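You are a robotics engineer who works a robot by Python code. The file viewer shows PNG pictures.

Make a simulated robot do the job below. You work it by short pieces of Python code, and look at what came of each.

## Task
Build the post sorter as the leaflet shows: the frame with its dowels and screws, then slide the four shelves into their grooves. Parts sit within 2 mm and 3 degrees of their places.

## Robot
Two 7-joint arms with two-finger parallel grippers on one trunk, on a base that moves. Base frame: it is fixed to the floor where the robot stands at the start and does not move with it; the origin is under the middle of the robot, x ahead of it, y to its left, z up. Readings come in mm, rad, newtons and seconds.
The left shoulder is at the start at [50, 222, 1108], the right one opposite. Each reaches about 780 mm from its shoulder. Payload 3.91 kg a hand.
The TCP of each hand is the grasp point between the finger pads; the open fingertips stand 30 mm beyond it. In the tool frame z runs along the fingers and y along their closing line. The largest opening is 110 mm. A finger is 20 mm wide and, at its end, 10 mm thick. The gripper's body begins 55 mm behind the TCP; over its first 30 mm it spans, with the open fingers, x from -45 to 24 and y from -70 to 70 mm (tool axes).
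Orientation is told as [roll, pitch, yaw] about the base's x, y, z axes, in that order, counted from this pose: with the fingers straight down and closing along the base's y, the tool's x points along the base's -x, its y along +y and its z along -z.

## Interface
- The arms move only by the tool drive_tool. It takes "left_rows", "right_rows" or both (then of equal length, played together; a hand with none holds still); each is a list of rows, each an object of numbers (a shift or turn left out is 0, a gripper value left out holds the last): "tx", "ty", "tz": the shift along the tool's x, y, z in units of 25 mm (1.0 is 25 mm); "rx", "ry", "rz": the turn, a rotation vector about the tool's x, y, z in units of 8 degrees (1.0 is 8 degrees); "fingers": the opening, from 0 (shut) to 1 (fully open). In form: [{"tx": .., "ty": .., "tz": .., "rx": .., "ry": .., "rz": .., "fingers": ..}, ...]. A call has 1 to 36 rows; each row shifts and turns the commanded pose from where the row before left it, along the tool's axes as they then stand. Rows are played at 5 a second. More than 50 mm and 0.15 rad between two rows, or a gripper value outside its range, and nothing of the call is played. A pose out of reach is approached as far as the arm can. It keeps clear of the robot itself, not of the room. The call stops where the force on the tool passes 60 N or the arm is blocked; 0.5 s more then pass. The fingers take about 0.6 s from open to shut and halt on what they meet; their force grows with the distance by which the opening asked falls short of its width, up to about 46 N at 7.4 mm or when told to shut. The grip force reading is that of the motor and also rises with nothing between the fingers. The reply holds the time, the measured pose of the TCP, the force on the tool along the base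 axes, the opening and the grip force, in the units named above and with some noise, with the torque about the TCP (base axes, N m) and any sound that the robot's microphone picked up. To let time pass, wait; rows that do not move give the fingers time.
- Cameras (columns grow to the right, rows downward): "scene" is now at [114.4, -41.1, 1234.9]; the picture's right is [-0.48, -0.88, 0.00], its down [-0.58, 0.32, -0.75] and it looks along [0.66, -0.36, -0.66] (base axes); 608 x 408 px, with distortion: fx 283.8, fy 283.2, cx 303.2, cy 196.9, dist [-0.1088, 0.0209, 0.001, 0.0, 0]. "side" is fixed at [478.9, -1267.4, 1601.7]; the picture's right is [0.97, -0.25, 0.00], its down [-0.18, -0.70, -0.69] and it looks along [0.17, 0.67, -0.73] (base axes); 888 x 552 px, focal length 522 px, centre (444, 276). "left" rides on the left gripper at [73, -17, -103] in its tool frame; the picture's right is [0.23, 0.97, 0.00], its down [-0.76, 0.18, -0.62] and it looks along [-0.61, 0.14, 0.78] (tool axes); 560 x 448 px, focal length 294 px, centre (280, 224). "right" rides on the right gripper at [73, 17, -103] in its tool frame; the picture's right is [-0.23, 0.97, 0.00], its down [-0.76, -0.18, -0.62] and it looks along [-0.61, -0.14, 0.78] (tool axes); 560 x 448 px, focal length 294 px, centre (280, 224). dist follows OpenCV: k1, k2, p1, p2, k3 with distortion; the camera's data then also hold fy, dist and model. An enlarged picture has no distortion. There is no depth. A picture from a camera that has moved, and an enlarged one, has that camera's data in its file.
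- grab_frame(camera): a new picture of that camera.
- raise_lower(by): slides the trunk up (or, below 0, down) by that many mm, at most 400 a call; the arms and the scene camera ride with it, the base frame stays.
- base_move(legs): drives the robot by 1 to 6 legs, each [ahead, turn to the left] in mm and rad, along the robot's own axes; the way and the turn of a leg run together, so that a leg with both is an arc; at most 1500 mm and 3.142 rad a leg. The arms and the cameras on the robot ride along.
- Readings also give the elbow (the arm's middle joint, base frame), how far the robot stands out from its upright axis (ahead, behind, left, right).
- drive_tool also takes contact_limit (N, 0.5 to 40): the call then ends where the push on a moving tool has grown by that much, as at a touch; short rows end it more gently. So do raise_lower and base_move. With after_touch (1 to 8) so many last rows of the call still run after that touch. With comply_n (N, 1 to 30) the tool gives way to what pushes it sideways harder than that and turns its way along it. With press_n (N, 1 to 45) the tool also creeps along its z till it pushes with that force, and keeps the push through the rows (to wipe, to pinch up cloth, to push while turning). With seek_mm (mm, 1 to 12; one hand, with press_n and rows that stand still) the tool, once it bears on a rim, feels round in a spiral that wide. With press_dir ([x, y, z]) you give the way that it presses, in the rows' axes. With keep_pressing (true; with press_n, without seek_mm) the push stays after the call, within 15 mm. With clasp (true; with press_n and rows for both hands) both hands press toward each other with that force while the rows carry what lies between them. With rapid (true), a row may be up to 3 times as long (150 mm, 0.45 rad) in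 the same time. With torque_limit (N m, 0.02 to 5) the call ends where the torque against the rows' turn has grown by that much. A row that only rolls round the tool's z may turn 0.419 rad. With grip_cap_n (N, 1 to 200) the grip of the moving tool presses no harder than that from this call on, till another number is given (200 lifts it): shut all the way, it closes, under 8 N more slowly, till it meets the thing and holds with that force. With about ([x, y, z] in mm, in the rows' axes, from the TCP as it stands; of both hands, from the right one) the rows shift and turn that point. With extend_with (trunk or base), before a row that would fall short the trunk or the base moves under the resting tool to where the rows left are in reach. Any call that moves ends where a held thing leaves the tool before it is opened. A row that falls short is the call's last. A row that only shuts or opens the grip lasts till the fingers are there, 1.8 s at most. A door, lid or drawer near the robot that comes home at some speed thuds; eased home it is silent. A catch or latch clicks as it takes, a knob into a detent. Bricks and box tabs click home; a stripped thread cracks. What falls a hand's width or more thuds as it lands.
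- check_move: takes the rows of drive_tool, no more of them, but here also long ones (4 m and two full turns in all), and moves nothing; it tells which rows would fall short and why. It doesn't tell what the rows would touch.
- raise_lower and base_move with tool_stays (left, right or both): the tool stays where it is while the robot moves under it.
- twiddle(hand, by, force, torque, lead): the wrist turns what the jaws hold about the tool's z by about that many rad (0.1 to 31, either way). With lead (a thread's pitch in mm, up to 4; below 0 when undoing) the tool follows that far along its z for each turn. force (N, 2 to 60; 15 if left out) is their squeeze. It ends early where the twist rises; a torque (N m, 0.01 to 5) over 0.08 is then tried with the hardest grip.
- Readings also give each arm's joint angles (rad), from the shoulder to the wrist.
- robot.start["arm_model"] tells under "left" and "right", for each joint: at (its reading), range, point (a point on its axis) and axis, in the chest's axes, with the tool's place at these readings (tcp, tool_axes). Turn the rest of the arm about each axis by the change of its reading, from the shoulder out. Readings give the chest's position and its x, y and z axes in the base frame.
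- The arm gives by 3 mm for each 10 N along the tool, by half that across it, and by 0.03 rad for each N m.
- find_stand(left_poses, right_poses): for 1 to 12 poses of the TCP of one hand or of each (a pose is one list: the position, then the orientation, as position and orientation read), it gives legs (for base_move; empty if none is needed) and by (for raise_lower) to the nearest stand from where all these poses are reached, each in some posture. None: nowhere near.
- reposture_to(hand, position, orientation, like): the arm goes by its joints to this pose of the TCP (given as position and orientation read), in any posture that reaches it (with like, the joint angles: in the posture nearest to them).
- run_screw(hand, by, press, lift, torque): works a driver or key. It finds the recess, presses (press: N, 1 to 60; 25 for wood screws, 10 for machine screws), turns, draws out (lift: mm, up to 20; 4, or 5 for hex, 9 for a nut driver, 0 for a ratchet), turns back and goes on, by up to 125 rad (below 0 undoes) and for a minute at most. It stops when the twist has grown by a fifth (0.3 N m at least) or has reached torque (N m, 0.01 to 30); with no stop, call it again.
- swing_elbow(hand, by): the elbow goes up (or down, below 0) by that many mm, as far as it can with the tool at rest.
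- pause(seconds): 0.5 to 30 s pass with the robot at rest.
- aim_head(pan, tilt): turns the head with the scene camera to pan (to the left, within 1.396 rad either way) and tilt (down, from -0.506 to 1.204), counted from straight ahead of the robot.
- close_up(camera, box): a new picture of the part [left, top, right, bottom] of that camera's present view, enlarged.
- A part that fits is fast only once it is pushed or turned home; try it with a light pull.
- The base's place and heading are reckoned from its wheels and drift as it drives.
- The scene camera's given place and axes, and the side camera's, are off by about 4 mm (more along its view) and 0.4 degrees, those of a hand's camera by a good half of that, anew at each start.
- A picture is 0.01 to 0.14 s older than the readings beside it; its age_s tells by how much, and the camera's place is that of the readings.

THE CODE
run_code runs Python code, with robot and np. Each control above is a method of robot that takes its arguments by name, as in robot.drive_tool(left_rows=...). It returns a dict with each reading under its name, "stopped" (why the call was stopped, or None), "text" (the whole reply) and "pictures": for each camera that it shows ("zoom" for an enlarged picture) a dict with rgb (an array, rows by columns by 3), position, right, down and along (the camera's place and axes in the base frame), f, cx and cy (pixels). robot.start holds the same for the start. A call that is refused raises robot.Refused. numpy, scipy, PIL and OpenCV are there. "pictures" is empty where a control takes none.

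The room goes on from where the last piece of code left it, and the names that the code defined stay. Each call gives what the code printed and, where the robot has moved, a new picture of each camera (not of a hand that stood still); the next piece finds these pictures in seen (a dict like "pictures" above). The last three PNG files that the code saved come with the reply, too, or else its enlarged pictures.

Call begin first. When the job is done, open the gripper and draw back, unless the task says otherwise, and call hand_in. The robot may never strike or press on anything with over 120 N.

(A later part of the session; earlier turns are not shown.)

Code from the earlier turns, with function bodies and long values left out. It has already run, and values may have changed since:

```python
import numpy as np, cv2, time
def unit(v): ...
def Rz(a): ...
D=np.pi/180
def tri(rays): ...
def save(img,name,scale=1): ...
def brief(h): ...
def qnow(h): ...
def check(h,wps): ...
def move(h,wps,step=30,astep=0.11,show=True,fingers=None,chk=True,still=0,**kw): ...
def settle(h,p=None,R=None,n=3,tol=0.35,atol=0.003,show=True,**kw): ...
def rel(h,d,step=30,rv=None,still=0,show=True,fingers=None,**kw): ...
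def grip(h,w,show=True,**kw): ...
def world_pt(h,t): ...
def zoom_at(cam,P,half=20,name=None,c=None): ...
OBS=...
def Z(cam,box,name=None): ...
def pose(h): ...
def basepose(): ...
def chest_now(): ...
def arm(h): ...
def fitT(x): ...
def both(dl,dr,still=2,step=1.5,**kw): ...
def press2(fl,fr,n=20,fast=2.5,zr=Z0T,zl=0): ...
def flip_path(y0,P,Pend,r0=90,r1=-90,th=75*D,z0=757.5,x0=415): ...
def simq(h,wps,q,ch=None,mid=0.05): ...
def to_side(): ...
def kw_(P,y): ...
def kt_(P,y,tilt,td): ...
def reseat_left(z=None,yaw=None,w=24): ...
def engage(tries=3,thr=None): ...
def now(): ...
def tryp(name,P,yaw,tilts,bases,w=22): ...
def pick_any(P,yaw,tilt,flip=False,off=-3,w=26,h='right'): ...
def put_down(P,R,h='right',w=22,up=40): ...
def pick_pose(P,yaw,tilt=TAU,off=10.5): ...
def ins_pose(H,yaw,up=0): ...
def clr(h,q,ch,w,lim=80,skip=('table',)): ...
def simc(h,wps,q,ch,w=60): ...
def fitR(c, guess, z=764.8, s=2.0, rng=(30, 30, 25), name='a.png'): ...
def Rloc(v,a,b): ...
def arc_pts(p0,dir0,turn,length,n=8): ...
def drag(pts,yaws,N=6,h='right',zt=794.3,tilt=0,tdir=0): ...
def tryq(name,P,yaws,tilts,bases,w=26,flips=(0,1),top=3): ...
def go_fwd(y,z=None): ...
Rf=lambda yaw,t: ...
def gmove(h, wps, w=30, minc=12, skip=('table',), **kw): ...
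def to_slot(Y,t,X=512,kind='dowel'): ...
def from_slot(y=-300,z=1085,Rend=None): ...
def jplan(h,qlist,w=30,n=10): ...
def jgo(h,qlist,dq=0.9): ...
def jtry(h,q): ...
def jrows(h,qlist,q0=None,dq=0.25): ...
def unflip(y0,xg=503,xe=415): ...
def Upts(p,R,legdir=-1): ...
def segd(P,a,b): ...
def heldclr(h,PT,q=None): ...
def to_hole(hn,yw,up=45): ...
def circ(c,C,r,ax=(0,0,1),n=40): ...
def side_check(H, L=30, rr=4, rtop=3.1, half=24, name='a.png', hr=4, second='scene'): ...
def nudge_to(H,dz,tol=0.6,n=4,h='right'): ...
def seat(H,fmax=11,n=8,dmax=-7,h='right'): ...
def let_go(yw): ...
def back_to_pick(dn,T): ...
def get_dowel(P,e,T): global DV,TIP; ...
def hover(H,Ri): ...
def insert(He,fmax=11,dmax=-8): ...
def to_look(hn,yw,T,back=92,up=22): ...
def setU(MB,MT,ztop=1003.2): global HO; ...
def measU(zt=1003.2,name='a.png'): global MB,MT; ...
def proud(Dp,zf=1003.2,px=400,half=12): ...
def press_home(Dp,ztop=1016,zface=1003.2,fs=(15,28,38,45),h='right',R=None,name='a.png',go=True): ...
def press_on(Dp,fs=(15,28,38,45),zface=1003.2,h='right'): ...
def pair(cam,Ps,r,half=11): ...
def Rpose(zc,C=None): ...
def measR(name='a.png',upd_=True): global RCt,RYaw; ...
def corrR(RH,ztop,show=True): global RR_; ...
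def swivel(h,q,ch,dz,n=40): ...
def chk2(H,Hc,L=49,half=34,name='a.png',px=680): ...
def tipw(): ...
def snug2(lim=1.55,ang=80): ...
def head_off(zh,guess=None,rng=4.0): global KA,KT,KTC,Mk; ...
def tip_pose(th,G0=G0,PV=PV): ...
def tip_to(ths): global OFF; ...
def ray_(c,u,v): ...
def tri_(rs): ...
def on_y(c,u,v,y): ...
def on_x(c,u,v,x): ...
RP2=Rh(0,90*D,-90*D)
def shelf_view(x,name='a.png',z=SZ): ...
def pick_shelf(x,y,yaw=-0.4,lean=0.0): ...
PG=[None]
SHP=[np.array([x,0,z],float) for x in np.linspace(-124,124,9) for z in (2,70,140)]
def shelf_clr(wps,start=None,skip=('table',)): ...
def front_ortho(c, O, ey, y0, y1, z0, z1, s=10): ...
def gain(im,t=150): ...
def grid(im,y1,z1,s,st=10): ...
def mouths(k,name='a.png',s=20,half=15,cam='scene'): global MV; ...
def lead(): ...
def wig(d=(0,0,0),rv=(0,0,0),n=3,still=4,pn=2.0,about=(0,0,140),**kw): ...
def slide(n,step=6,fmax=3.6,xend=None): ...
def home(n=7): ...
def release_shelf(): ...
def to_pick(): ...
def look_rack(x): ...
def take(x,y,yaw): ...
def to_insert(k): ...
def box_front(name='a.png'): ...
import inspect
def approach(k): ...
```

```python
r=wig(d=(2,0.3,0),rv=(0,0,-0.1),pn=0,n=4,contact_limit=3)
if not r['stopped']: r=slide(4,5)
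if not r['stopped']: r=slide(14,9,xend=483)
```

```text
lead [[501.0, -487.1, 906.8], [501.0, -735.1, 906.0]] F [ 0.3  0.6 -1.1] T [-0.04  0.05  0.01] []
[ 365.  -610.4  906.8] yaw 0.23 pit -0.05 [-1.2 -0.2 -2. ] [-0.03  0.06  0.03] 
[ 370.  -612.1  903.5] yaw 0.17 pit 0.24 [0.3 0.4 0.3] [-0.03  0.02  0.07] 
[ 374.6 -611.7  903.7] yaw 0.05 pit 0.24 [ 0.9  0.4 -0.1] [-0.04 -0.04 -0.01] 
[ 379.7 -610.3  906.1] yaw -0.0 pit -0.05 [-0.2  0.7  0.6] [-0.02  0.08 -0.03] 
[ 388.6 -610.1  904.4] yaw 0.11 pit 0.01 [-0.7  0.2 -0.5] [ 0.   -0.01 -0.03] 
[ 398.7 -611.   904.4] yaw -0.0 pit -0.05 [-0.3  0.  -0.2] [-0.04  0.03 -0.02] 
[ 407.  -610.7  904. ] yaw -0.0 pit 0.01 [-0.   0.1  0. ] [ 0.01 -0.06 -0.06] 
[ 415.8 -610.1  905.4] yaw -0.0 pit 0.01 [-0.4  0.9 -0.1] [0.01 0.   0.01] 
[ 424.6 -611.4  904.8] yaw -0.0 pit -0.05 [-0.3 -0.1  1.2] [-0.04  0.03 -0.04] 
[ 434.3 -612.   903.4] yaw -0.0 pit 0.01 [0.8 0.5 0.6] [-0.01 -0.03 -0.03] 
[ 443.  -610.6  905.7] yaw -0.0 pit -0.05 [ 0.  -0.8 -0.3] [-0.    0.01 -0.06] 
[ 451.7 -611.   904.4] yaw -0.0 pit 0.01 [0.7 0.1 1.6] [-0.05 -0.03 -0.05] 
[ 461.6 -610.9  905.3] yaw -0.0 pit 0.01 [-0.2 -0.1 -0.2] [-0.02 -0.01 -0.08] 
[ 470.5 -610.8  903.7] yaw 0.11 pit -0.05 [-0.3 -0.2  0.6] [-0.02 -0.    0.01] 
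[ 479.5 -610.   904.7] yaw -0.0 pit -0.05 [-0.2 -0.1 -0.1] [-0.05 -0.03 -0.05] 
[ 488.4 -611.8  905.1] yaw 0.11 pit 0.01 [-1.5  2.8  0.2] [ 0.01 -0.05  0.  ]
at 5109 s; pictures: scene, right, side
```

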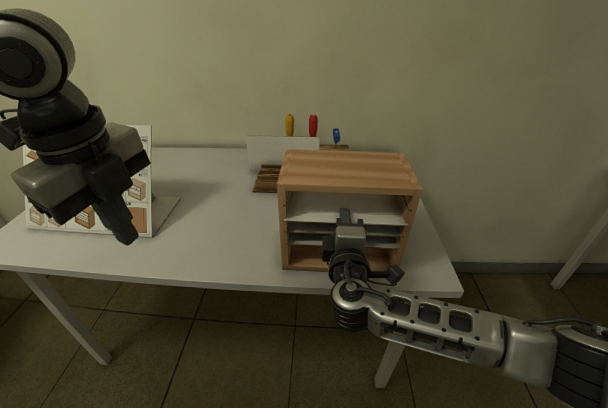

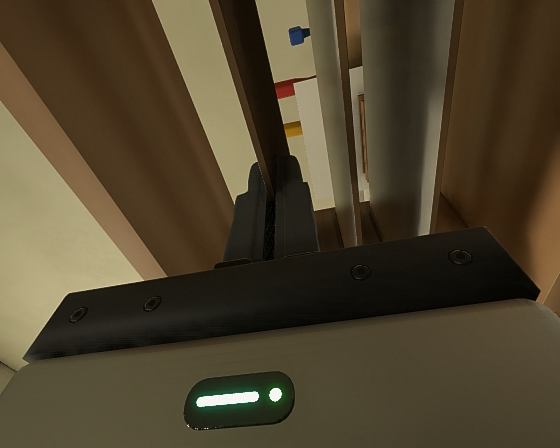

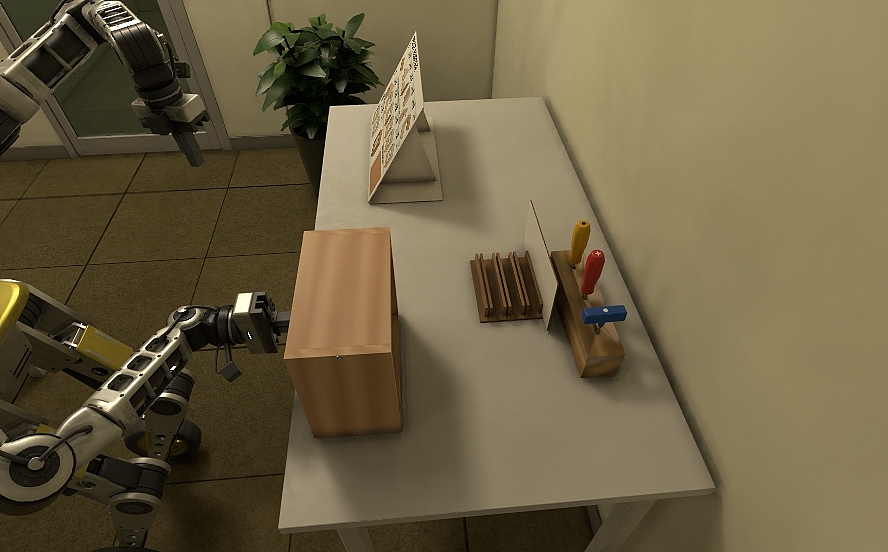

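```python
r=wig(d=(1,0.5,0),pn=0,n=2,still=3)
home(8); print(brief('right')); mouths(2)
```

```text
lead [[629.1, -486.8, 905.2], [629.0, -734.8, 904.9]] F [-0.3  1.6 -0.4] T [-0.02  0.06 -0.01] []
lead [[630.0, -487.5, 904.9], [630.0, -735.5, 904.6]] F [-0.1  0.2 -0.5] T [-0.01  0.05  0.  ] []
lead [[632.1, -487.4, 904.5], [632.1, -735.4, 904.2]] F [-0.8 -0.3 -1.4] T [-0.04  0.07  0.02] []
lead [[633.3, -487.1, 904.7], [633.3, -735.1, 904.4]] F [ 0.1  0.1 -0.8] T [-0.05  0.08 -0.05] []
lead [[633.7, -485.5, 904.3], [633.7, -733.5, 904.0]] F [-0.3 -1.1  0.7] T [-0.04  0.06 -0.08] []
lead [[634.1, -485.7, 904.5], [633.6, -733.7, 904.3]] F [-5.3 -0.7 -0.2] T [-0.05  0.09 -0.11] []
right p=[493.9, -609.4, 904.1] z=[1.0, -0.002, 0.002] x=[-0.002, -1.0, -0.001] F=[-5.3, -0.7, -0.2] T=[-0.05, 0.09, -0.11] w=2.1 g=45.9
at 5117 s; pictures: scene, right, side, a.png
```

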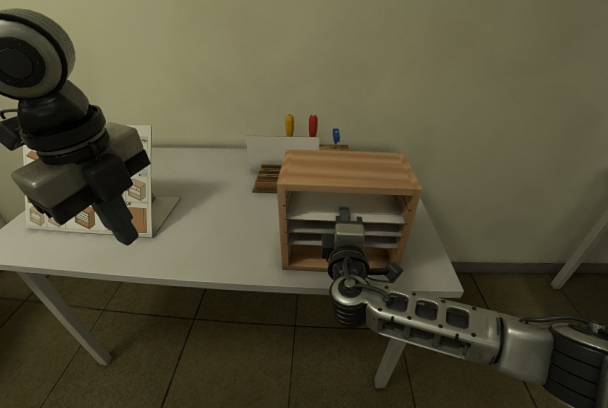

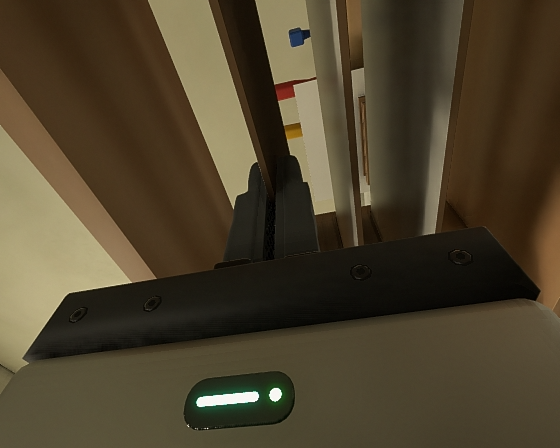

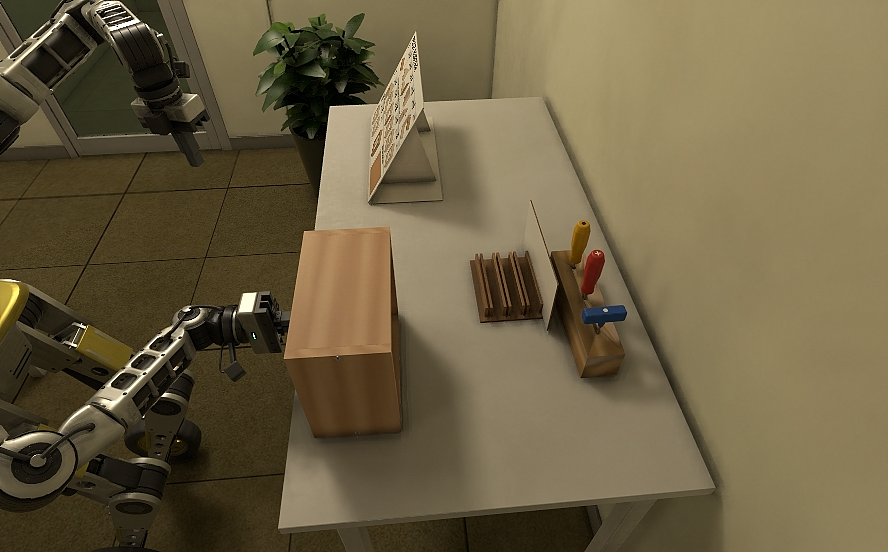

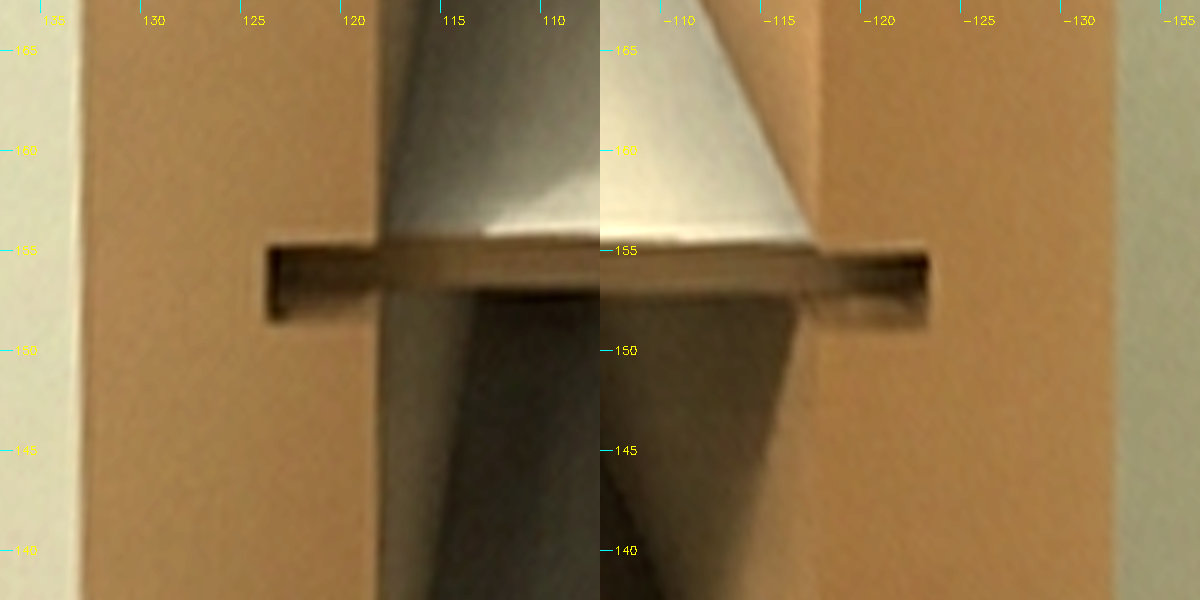

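```python
release_shelf(); mouths(2)
```

```text
lead [[634.1, -485.7, 904.5], [633.6, -733.7, 904.3]] F [-2.4 -0.2 -0.1] T [-0.06  0.06 -0.1 ] []
right p=[494.7, -610.4, 905.2] z=[1.0, -0.004, 0.001] x=[-0.004, -1.0, -0.001] F=[-0.1, -0.4, -1.1] T=[0.01, 0.02, 0.02] w=11.8 g=0.0
right p=[446.5, -610.4, 906.2] z=[1.0, -0.004, 0.001] x=[-0.004, -1.0, -0.001] F=[0.1, 0.1, 0.0] T=[0.01, -0.02, -0.02] w=11.8 g=0.1
at 5123 s; pictures: scene, right, side, a.png
```

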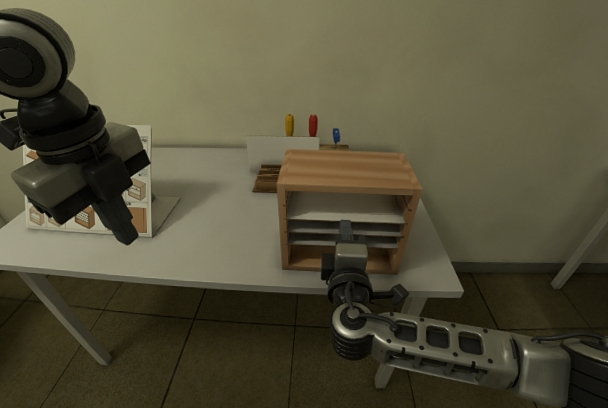

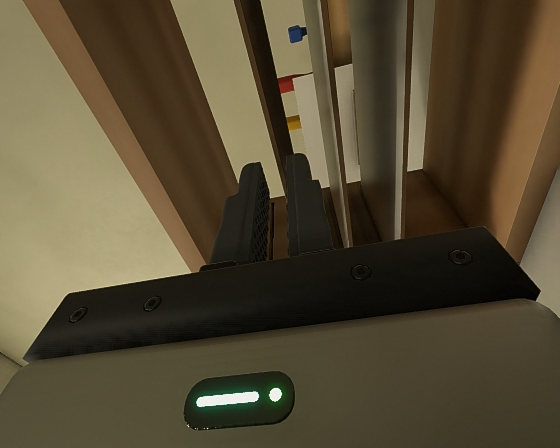

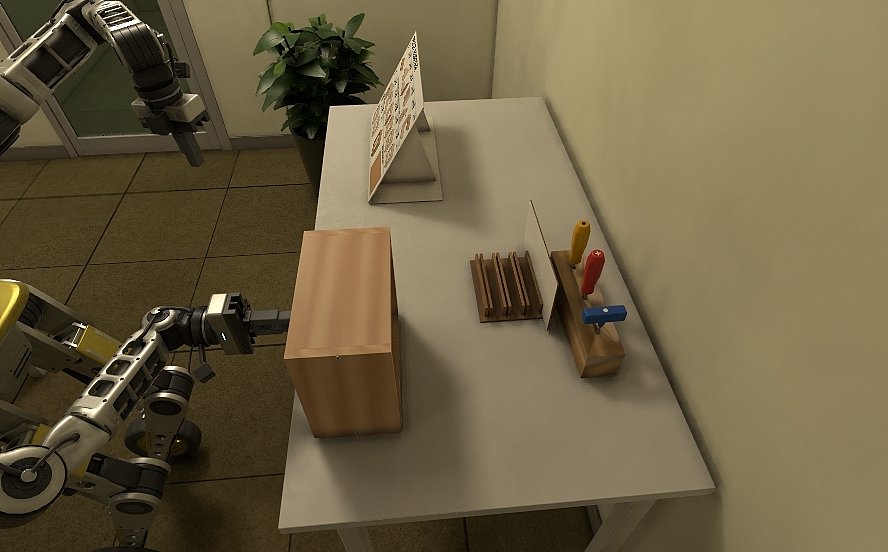

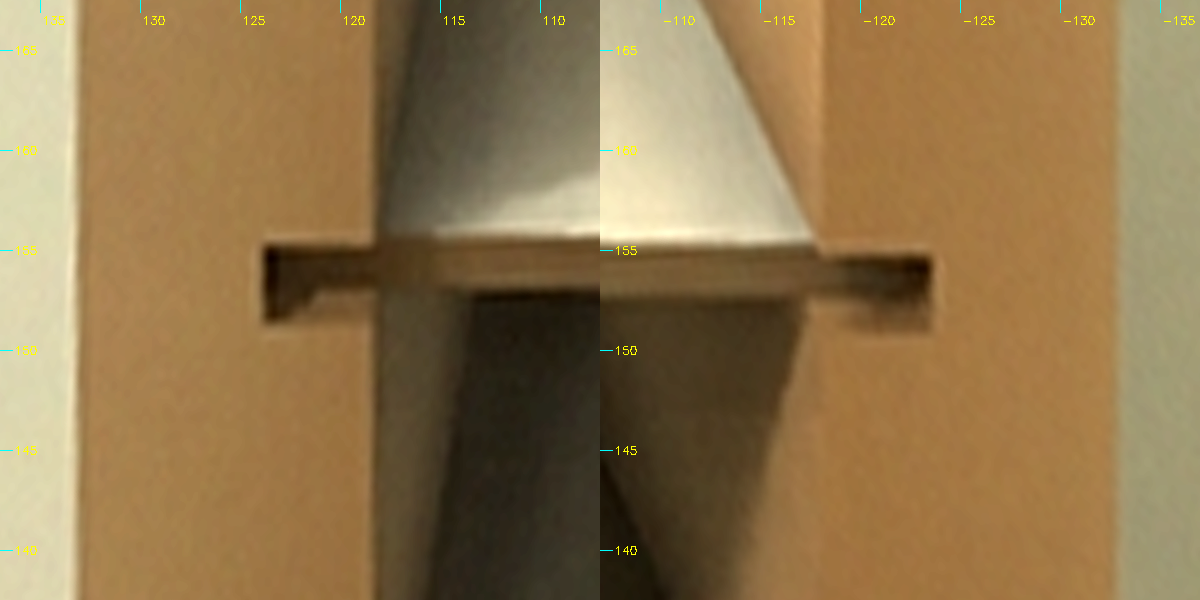

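```python
ok=to_pick(); print(ok, basepose())
if ok: f_=look_rack(925)
```

```text
right p=[350.0, -830.8, 1031.0] z=[0.341, -0.003, -0.94] x=[-0.164, -0.985, -0.057] F=[-0.1, 0.7, 0.1] T=[-0.01, -0.0, -0.04] w=11.8 g=0.1 [ 1.26  1.09 -0.95  2.08  1.33 -1.73 -0.51] {}
[ 350.61 -830.42 1090.  ] [ 281.18 -319.29 1120.6 ]
legs [[0.0, 0.681], [349.468, 0.0], [0.0, 0.445]]
stopped None base [ 193.05 -334.32    1.13]
[]
True (np.float64(193.0536836907184), np.float64(-334.32547928135483), np.float64(1.131725642884881))
right p=[879.8, -499.7, 1010.0] z=[0.005, 0.002, -1.0] x=[0.0, 1.0, 0.002] F=[-0.8, -0.8, 0.5] T=[0.0, 0.0, 0.01] w=21.8 g=0.1 [ 1.1   2.08 -1.42  1.37  1.85 -1.35  1.99] {}
at 5143 s; pictures: scene, right, left, side, a.png
```

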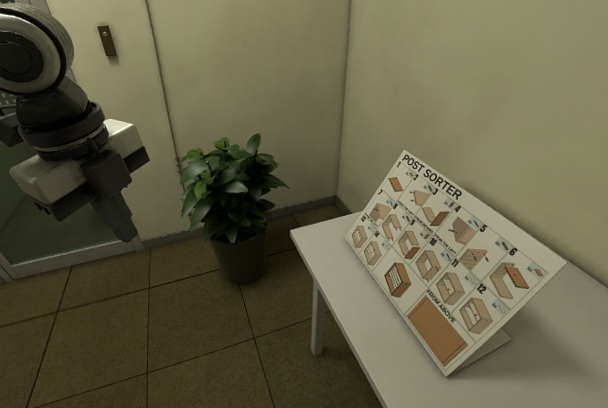

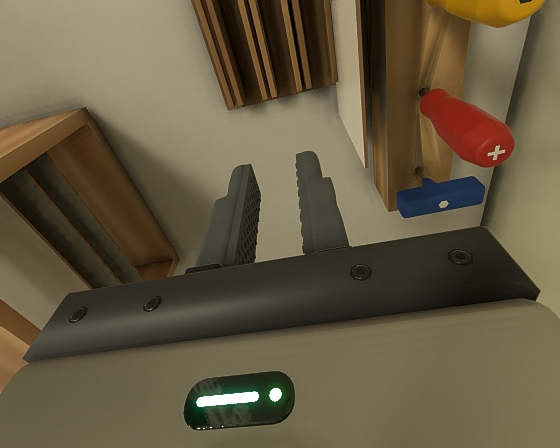

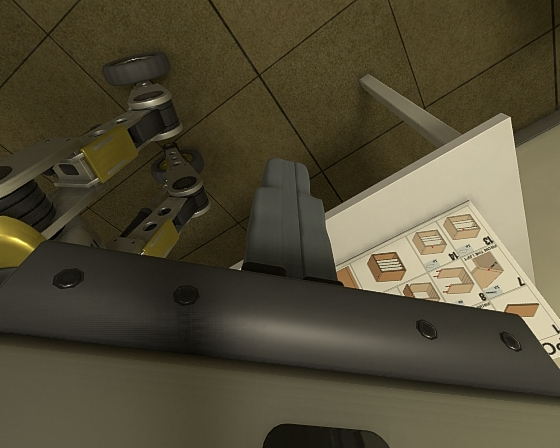

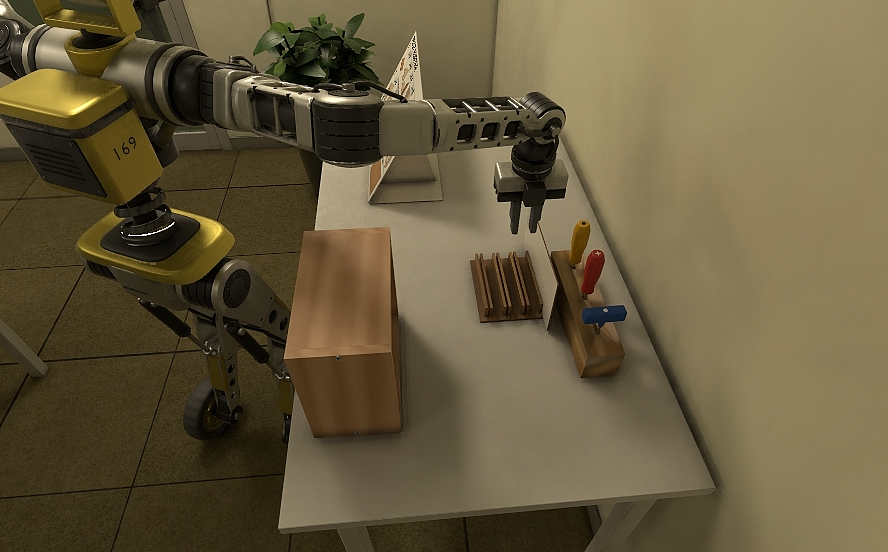

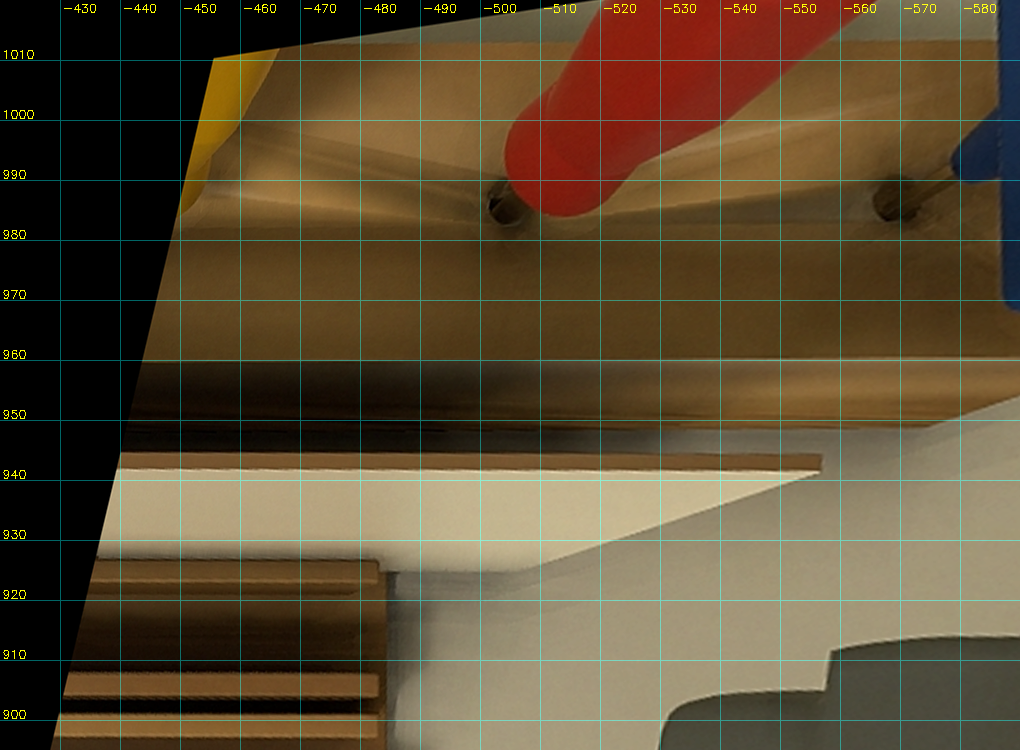

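```python
print(f_(822,462), f_(122,461))
print({k:v for k,v in OBS.items() if not k.startswith('lf')})
c=Z('side',[480,140,660,390]); save(gain(c['rgb']),'a.png')
```

```text
[ 943. -557.  887.] [ 943.17 -440.33  887.  ]
{'table': ([449, -886, 700], [1140, 410, 750]), 'rack': ([850, -562, 750], [950, -308, 890]), 'wall': ([1150, -2000, 0], [1300, 2000, 2500]), 'block': ([980, -680, 750], [1049, -400, 818]), 'key': ([975, -631, 817], [1053, -603, 886]), 'drv': ([988, -552, 817], [1030, -426, 957]), 'rackb': ([803, -525, 750], [968, -338, 790]), 'U': ([487, -747, 750], [640, -473, 988])}
at 5143 s; pictures: a.png
```

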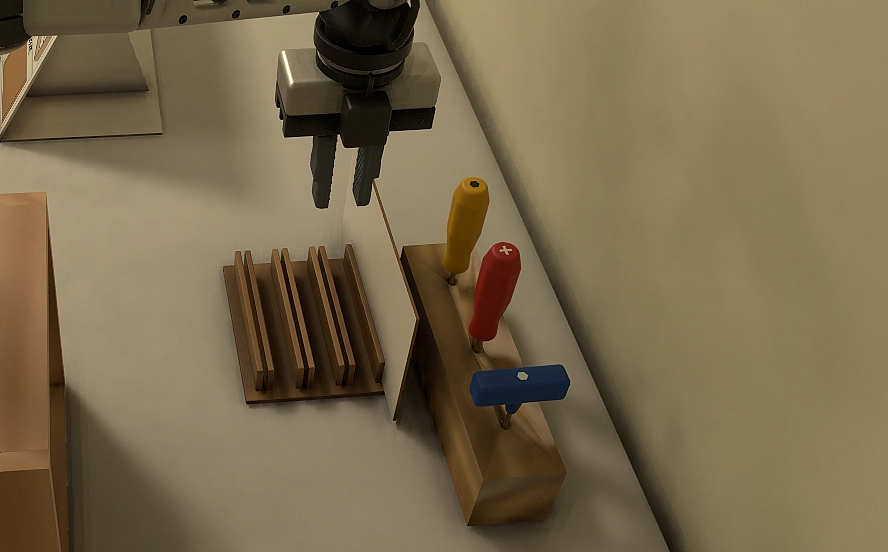

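```python
cs=c
gmove('right',[([900,-450,1060],RP2)],w=22,astep=0.13)
ch_=Z('right',[280,0,560,224]); save(gain(ch_['rgb']),'a.png')
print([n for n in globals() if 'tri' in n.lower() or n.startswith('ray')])
```

```text
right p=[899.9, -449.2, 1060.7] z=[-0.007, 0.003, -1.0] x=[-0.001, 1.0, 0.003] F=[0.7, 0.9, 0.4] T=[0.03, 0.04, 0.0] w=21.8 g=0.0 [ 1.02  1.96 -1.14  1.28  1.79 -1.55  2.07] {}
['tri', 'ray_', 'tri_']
at 5144 s; pictures: scene, right, side, a.png
```

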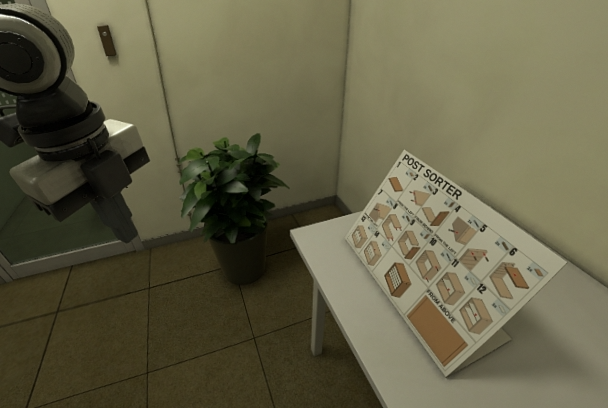

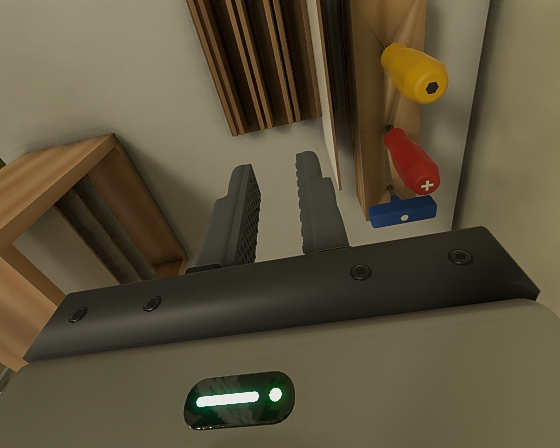

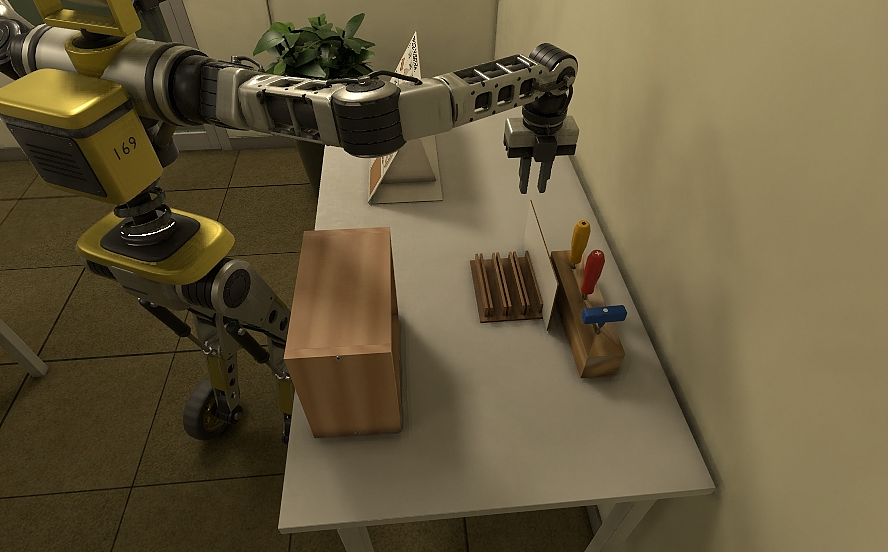

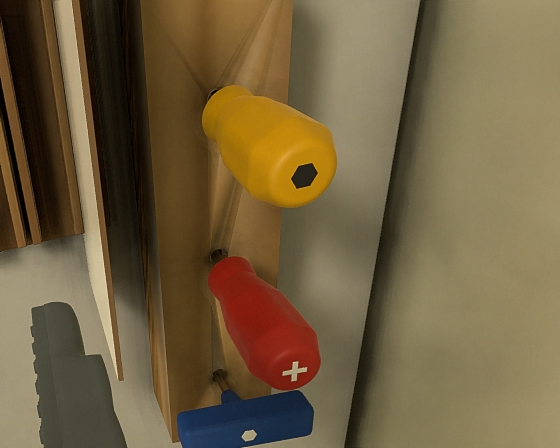

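```python
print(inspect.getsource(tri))
gmove('right',[([870,-380,1030],RP2)],w=22,astep=0.13)
ch2=Z('right',[280,60,560,284]); save(gain(ch2['rgb']),'a.png')
```

```text
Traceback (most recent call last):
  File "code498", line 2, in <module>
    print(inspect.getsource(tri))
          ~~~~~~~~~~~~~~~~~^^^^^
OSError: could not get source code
at 5144 s; pictures: none, as the robot has not moved
```

```python
gmove('right',[([870,-380,1030],RP2)],w=22,astep=0.13)
ch2=Z('right',[280,60,560,284]); save(gain(ch2['rgb']),'a.png')
def tri2(obs):
    A=np.zeros((3,3)); b=np.zeros(3); rays=[]
    for c,u,v in obs:
        d=unit(np.array(c['along'])+np.array(c['right'])*(u-c['cx'])/c['f']+np.array(c['down'])*(v-c['cy'])/c['f']); o=np.array(c['position'],float)
        M=np.eye(3)-np.outer(d,d); A+=M; b+=M@o; rays.append((M,o))
    P=np.linalg.solve(A,b); return np.round(P,1),[round(float(np.linalg.norm(M@(P-o))),1) for M,o in rays]
```

```text
right p=[869.4, -381.1, 1027.3] z=[0.006, -0.003, -1.0] x=[0.001, 1.0, -0.003] F=[-0.8, -0.7, -0.1] T=[0.01, 0.0, -0.01] w=21.8 g=0.0 [ 1.    1.92 -1.16  1.51  1.76 -1.45  2.33] {}
at 5145 s; pictures: scene, right, side, a.png
```

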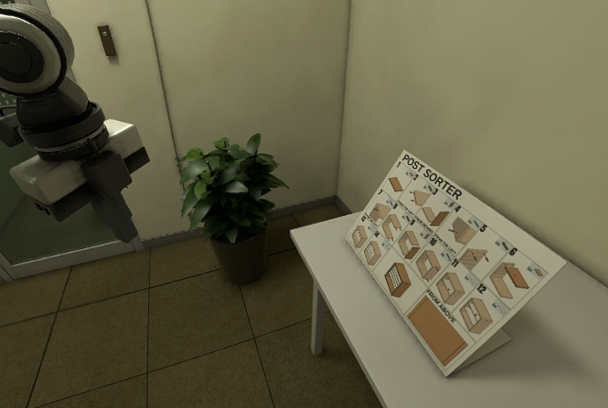

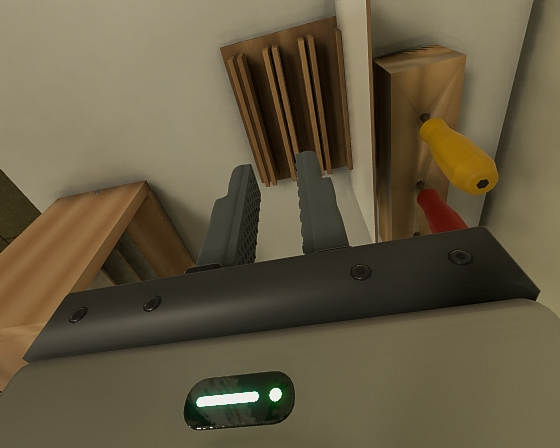

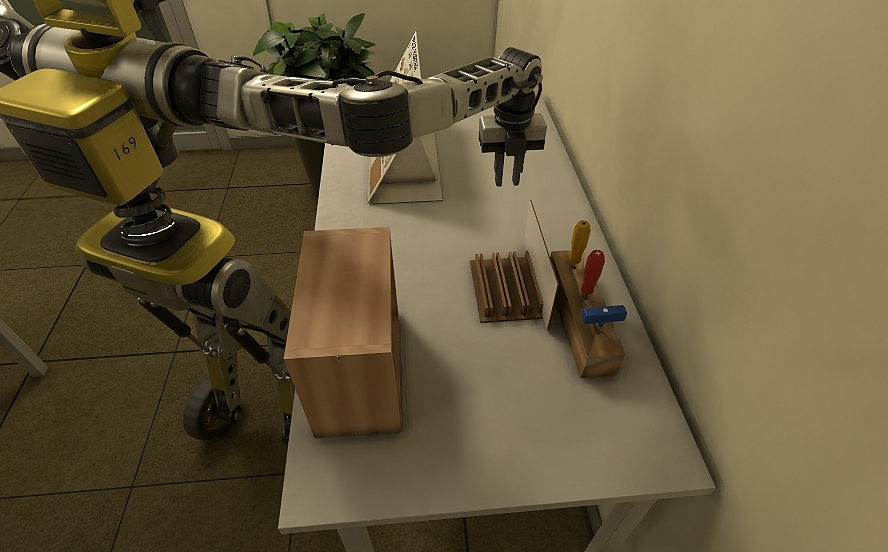

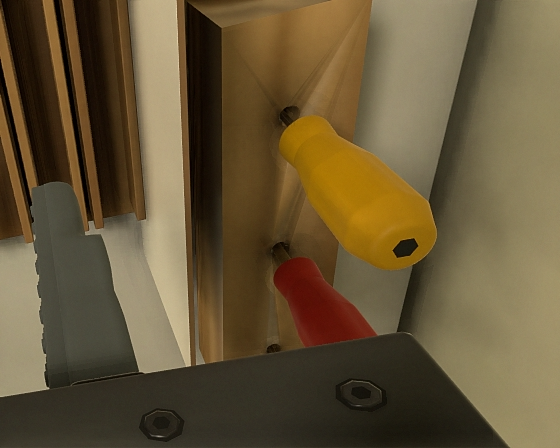

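```python
print('yellow',tri2([(ch_,304,176),(ch2,405,247.5)]), tri2([(ch_,304,176),(cs,474,184)]))
print('red',tri2([(ch_,295,371),(cs,505,250)]))
print('shelf corner',tri2([(ch_,121,380),(cs,418,319)]))
# body edge seen by own camera: corners of the black rail, in tool frame at x=24
c=seen['right']; p,R=pose('right')
for u,v in [(486,226),(66,293),(539,296),(23,358)]:
    d=unit(np.array(c['along'])+np.array(c['right'])*(u-c['cx'])/c['f']+np.array(c['down'])*(v-c['cy'])/c['f'])
    dt=R.T@d; o=R.T@(np.array(c['position'])-p)
    print(u,v,[np.round(o+dt*(x-o[0])/dt[0],1) for x in (14,19,24)], np.round(o+dt*(-55-o[2])/dt[2],1))
cz=zoom_at('side',world_pt('right',[0,0,-50]),110); save(gain(cz['rgb']),'a.png')
```

```text
yellow (array([1008.7, -451.8,  941.6]), [0.3, 0.3]) (array([1009.1, -452.4,  940.5]), [0.2, 0.2])
red (array([1011.8, -534.7,  940.5]), [0.1, 0.1])
shelf corner (array([ 942.2, -556.5,  888.9]), [0.2, 0.2])
486 226 [array([  14. ,  -54.9, -187.7]), array([  19. ,  -57.2, -192.3]), array([  24. ,  -59.5, -196.8])] [-132.    12.8  -55. ]
66 293 [array([  14. ,  191.5, -232.5]), array([  19. ,  202.3, -239.5]), array([  24. ,  213.1, -246.4])] [-114.1  -84.8  -55. ]
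539 296 [array([  14. ,  -53.3, -156.1]), array([  19. ,  -55.5, -159. ]), array([  24. ,  -57.7, -161.9])] [-162.4   25.4  -55. ]
23 358 [array([  14. ,  188.8, -185.7]), array([  19. ,  199.4, -190.1]), array([  24. ,  210.1, -194.5])] [-133.3 -124.6  -55. ]
at 5145 s; pictures: a.png
```

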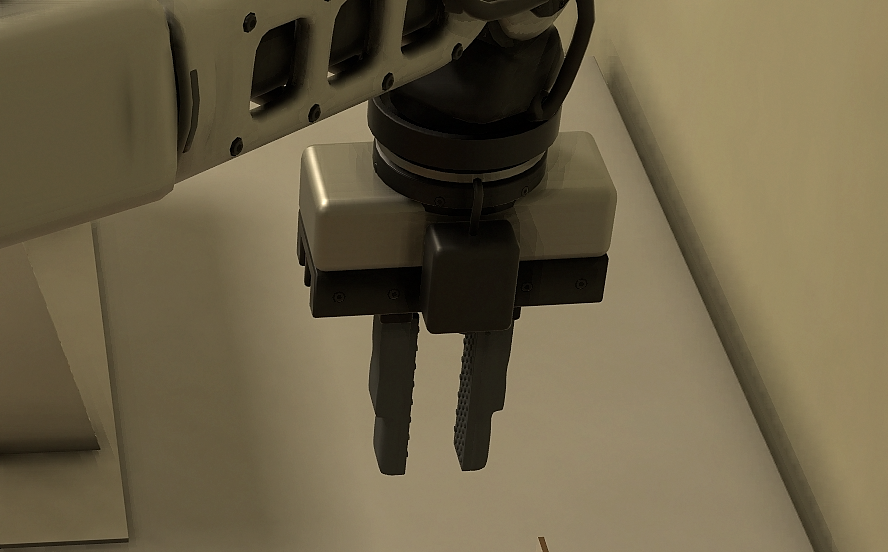

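```python
x,y,yaw=943.0,-432.6,-0.1; ZG=897.0
R4=Rz(yaw*D)@RP2
wps=[([x-10,y,1010],R4),([x,y,975],R4),([x,y,935],R4),([x,y,ZG],R4),([x,y,1000],R4),([x-2,y,1075],R4)]
print(check('right',wps)['text'][:900]); print(chest_now()[0])
q=simc('right',wps,qnow('right'),None,22)
```

```text
every row is in reach
[ 193.09 -332.8  1195.4 ]
  [ 933. -433. 1010.] [ 0.99  1.8  -1.2   1.1   1.77 -1.46  2.02] 0.0 0.55 {'drv': 41} elb [ 667. -539. 1229.]
  [ 943. -433.  975.] [ 1.01  1.74 -1.3   1.02  1.8  -1.38  1.98] 0.0 0.63 {'rack': 56, 'drv': 24} elb [ 675. -527. 1217.]
  [ 943. -433.  935.] [ 1.    1.7  -1.43  0.99  1.87 -1.26  1.96] 0.0 0.75 {'rack': 15, 'drv': 20} elb [ 680. -519. 1208.]
  [ 943. -433.  897.] [ 0.97  1.64 -1.53  0.94  1.96 -1.16  1.92] 0.0 0.85 {'rack': -23, 'block': 52, 'drv': -6, 'rackb': 77} elb [ 686. -507. 1197.]
  [ 943. -433. 1000.] [ 1.05  1.75 -1.24  1.03  1.74 -1.46  1.99] 0.0 0.55 {'drv': 27} elb [ 673. -530. 1218.]
  [ 941. -433. 1075.] [ 0.88  1.78 -0.86  1.01  1.67 -1.67  1.99] 0.0 0.34 {} elb [ 671. -530. 1235.]
at 5145 s; pictures: scene, side
```

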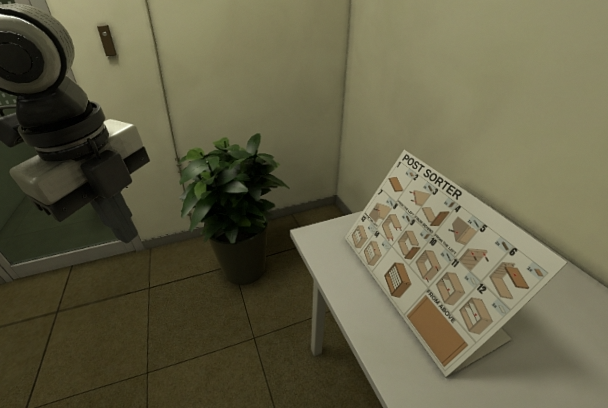

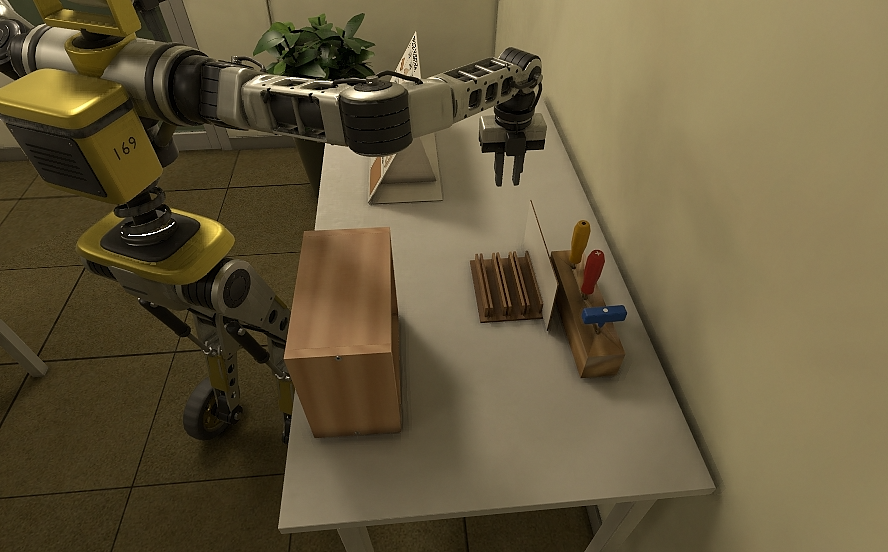

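```python
OBS['drv']=([993,-552,817],[1030,-436,943])
gmove('right',wps[:3],w=22,astep=0.13,minc=5)
settle('right',[x,y,922],R4,n=2,tol=0.8,atol=0.006)
cz=zoom_at('side',np.array([970,-450,930.]),100); save(gain(cz['rgb']),'a.png')
```

```text
right p=[943.3, -432.3, 936.2] z=[0.004, 0.003, -1.0] x=[0.0, 1.0, 0.003] F=[-0.1, 0.6, -0.6] T=[-0.01, 0.03, 0.03] w=21.8 g=0.0 [ 0.92  1.7  -1.36  0.98  1.9  -1.25  1.94] {'rack': 16, 'drv': 23}
settled 1 err [ 0.24  0.48 -1.2 ] 0.0053
at 5149 s; pictures: scene, right, side, a.png
```

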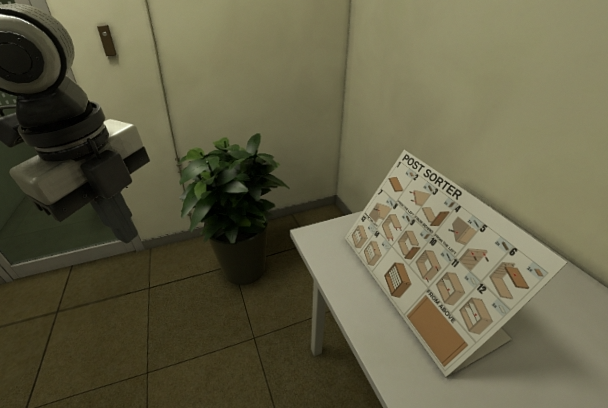

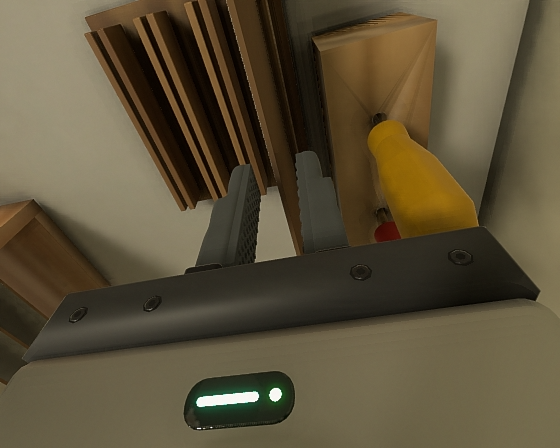

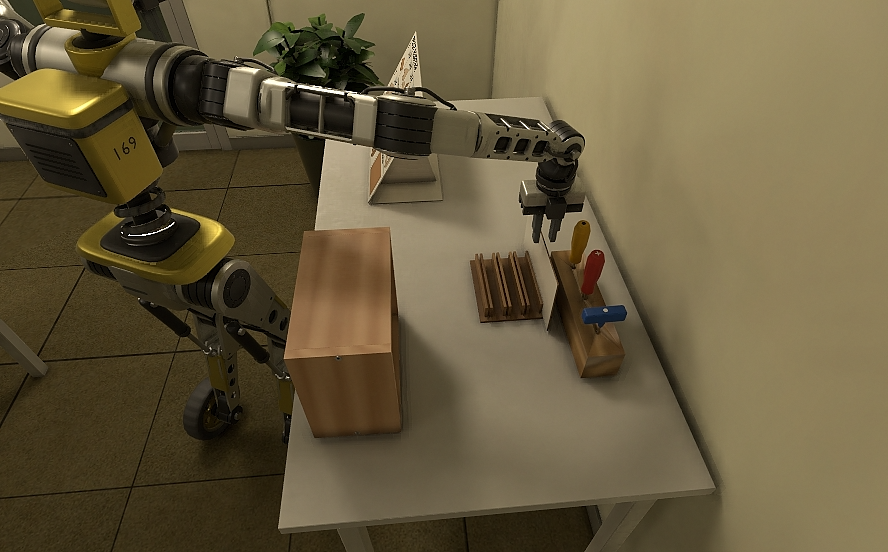

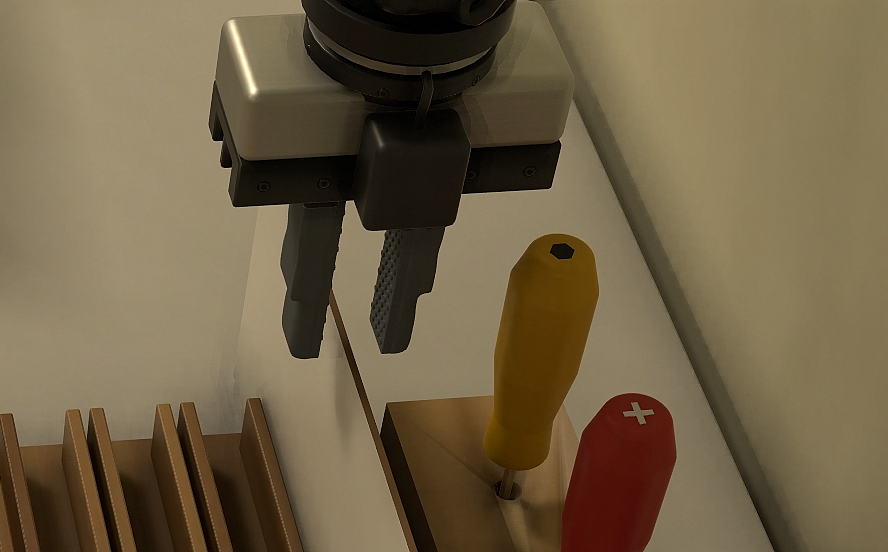

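```python
r=move('right',[([x,y,ZG],R4)],step=4,contact_limit=2.5,show=True)
if not r['stopped']:
    settle('right',[x,y,ZG],R4,n=2,tol=0.9,atol=0.006)
    cz=zoom_at('side',np.array([970,-450,920.]),100); save(gain(cz['rgb']),'a.png')
    grip('right',0); PG[0]=pose('right')[0].copy(); print('grip at',PG[0])
    r=rel('right',[0,0,60],step=4,contact_limit=6,still=2)
    if not r['stopped']: r=move('right',[([x-2,y,1075],R4)],step=12,contact_limit=6)
```

```text
right p=[942.4, -433.3, 896.2] z=[-0.003, -0.002, -1.0] x=[0.005, 1.0, -0.002] F=[-0.7, -0.1, 0.2] T=[-0.01, 0.03, 0.01] w=21.8 g=0.1
settled 1 err [1.11 0.13 0.1 ] 0.0067
right p=[942.3, -432.7, 897.0] z=[0.001, -0.001, -1.0] x=[-0.003, 1.0, -0.001] F=[2.1, 0.2, -0.1] T=[-0.01, -0.11, -0.08] w=2.2 g=46.0
grip at [ 942.28 -432.66  897.  ]
right p=[942.5, -432.3, 957.1] z=[-0.006, -0.004, -1.0] x=[-0.004, 1.0, -0.004] F=[1.0, -0.2, -0.8] T=[-0.01, -0.02, 0.02] w=2.2 g=45.6
right p=[940.3, -434.3, 1074.7] z=[-0.001, 0.005, -1.0] x=[0.006, 1.0, 0.005] F=[-0.5, 0.9, -0.2] T=[0.01, 0.0, -0.02] w=2.2 g=45.9
at 5161 s; pictures: scene, right, side, a.png
```

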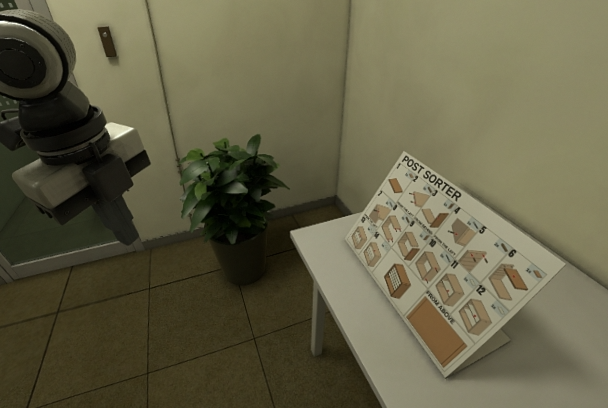

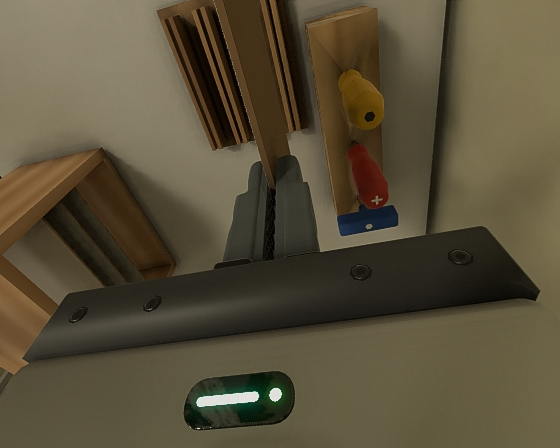

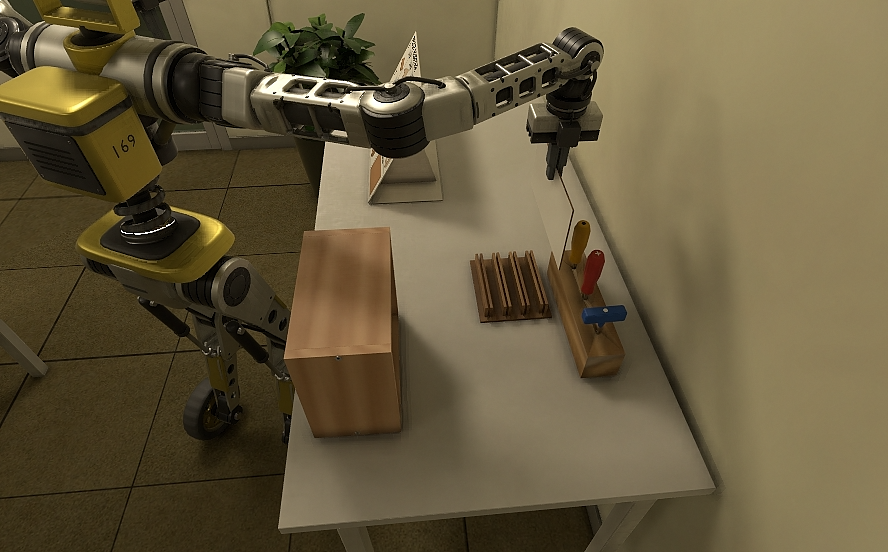

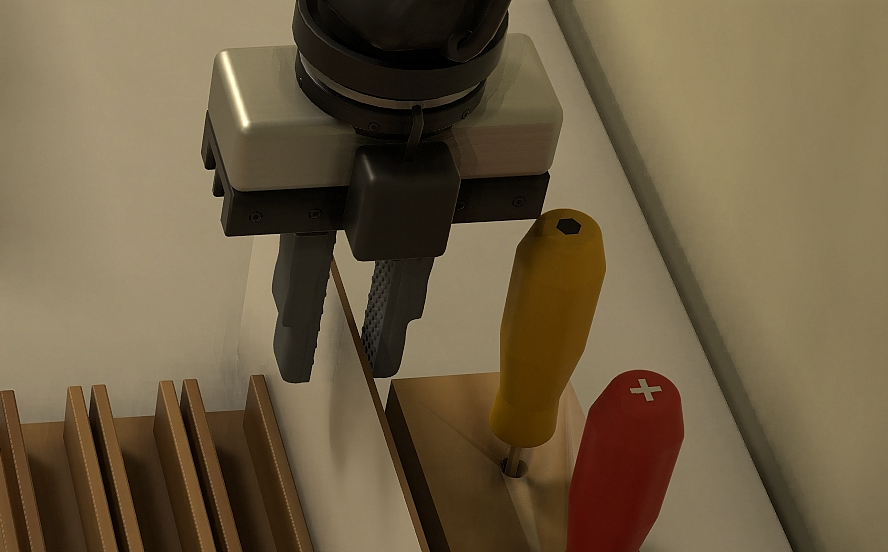

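```python
LD=147.3
SHP=[np.array([s[0],s[1],s[2]+7.3]) for s in SHP]
def lead(): return [world_pt('right',[xx,0,LD]) for xx in (-124,124)]
wig.__defaults__=((0,0,0),(0,0,0),3,4,2.0,(0,0,LD))
w0=[([860,-430,1085],R4)]; shelf_clr(w0); gmove('right',w0,w=3,astep=0.11,step=20)
ok=to_insert(3); print(ok,basepose())
if ok: box_front()
```

```text
shelf [ 860. -430. 1085.] {'rack': 38, 'drv': 61}
right p=[860.3, -428.9, 1084.3] z=[0.002, -0.005, -1.0] x=[-0.005, 1.0, -0.005] F=[-0.1, 0.8, -1.7] T=[0.01, -0.01, 0.0] w=2.2 g=46.3 [ 1.13  2.03 -1.13  1.51  1.75 -1.62  2.23] {}
  shelf [ 800. -400. 1150.] {}
  shelf [ 730. -330. 1180.] {}
  shelf [ 660. -230. 1195.] {'leaf': 50}
  shelf [ 600. -120. 1200.] {'leaf': 38}
right p=[598.2, -121.7, 1202.8] z=[0.175, 0.365, -0.914] x=[0.901, -0.434, -0.001] F=[0.4, -0.3, -1.0] T=[-0.07, 0.04, -0.01] w=2.2 g=45.9 [ 1.42  1.2  -0.77  2.27  1.58 -1.9  -0.57] {}
legs [[0.0, -0.459], [-362.006, 0.0], [0.0, -0.673]]
stopped None base [ -95.12 -558.36    0.  ]
[]
right p=[270.6, -837.7, 1147.2] z=[0.408, -0.004, -0.913] x=[-0.011, -1.0, -0.001] F=[-0.2, 0.1, -0.8] T=[0.01, -0.01, 0.01] w=2.2 g=46.0
True (np.float64(-95.10133916784369), np.float64(-558.4530831176104), np.float64(0.0027256428848809744))
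at 5180 s; pictures: scene, right, left, side, a.png
```

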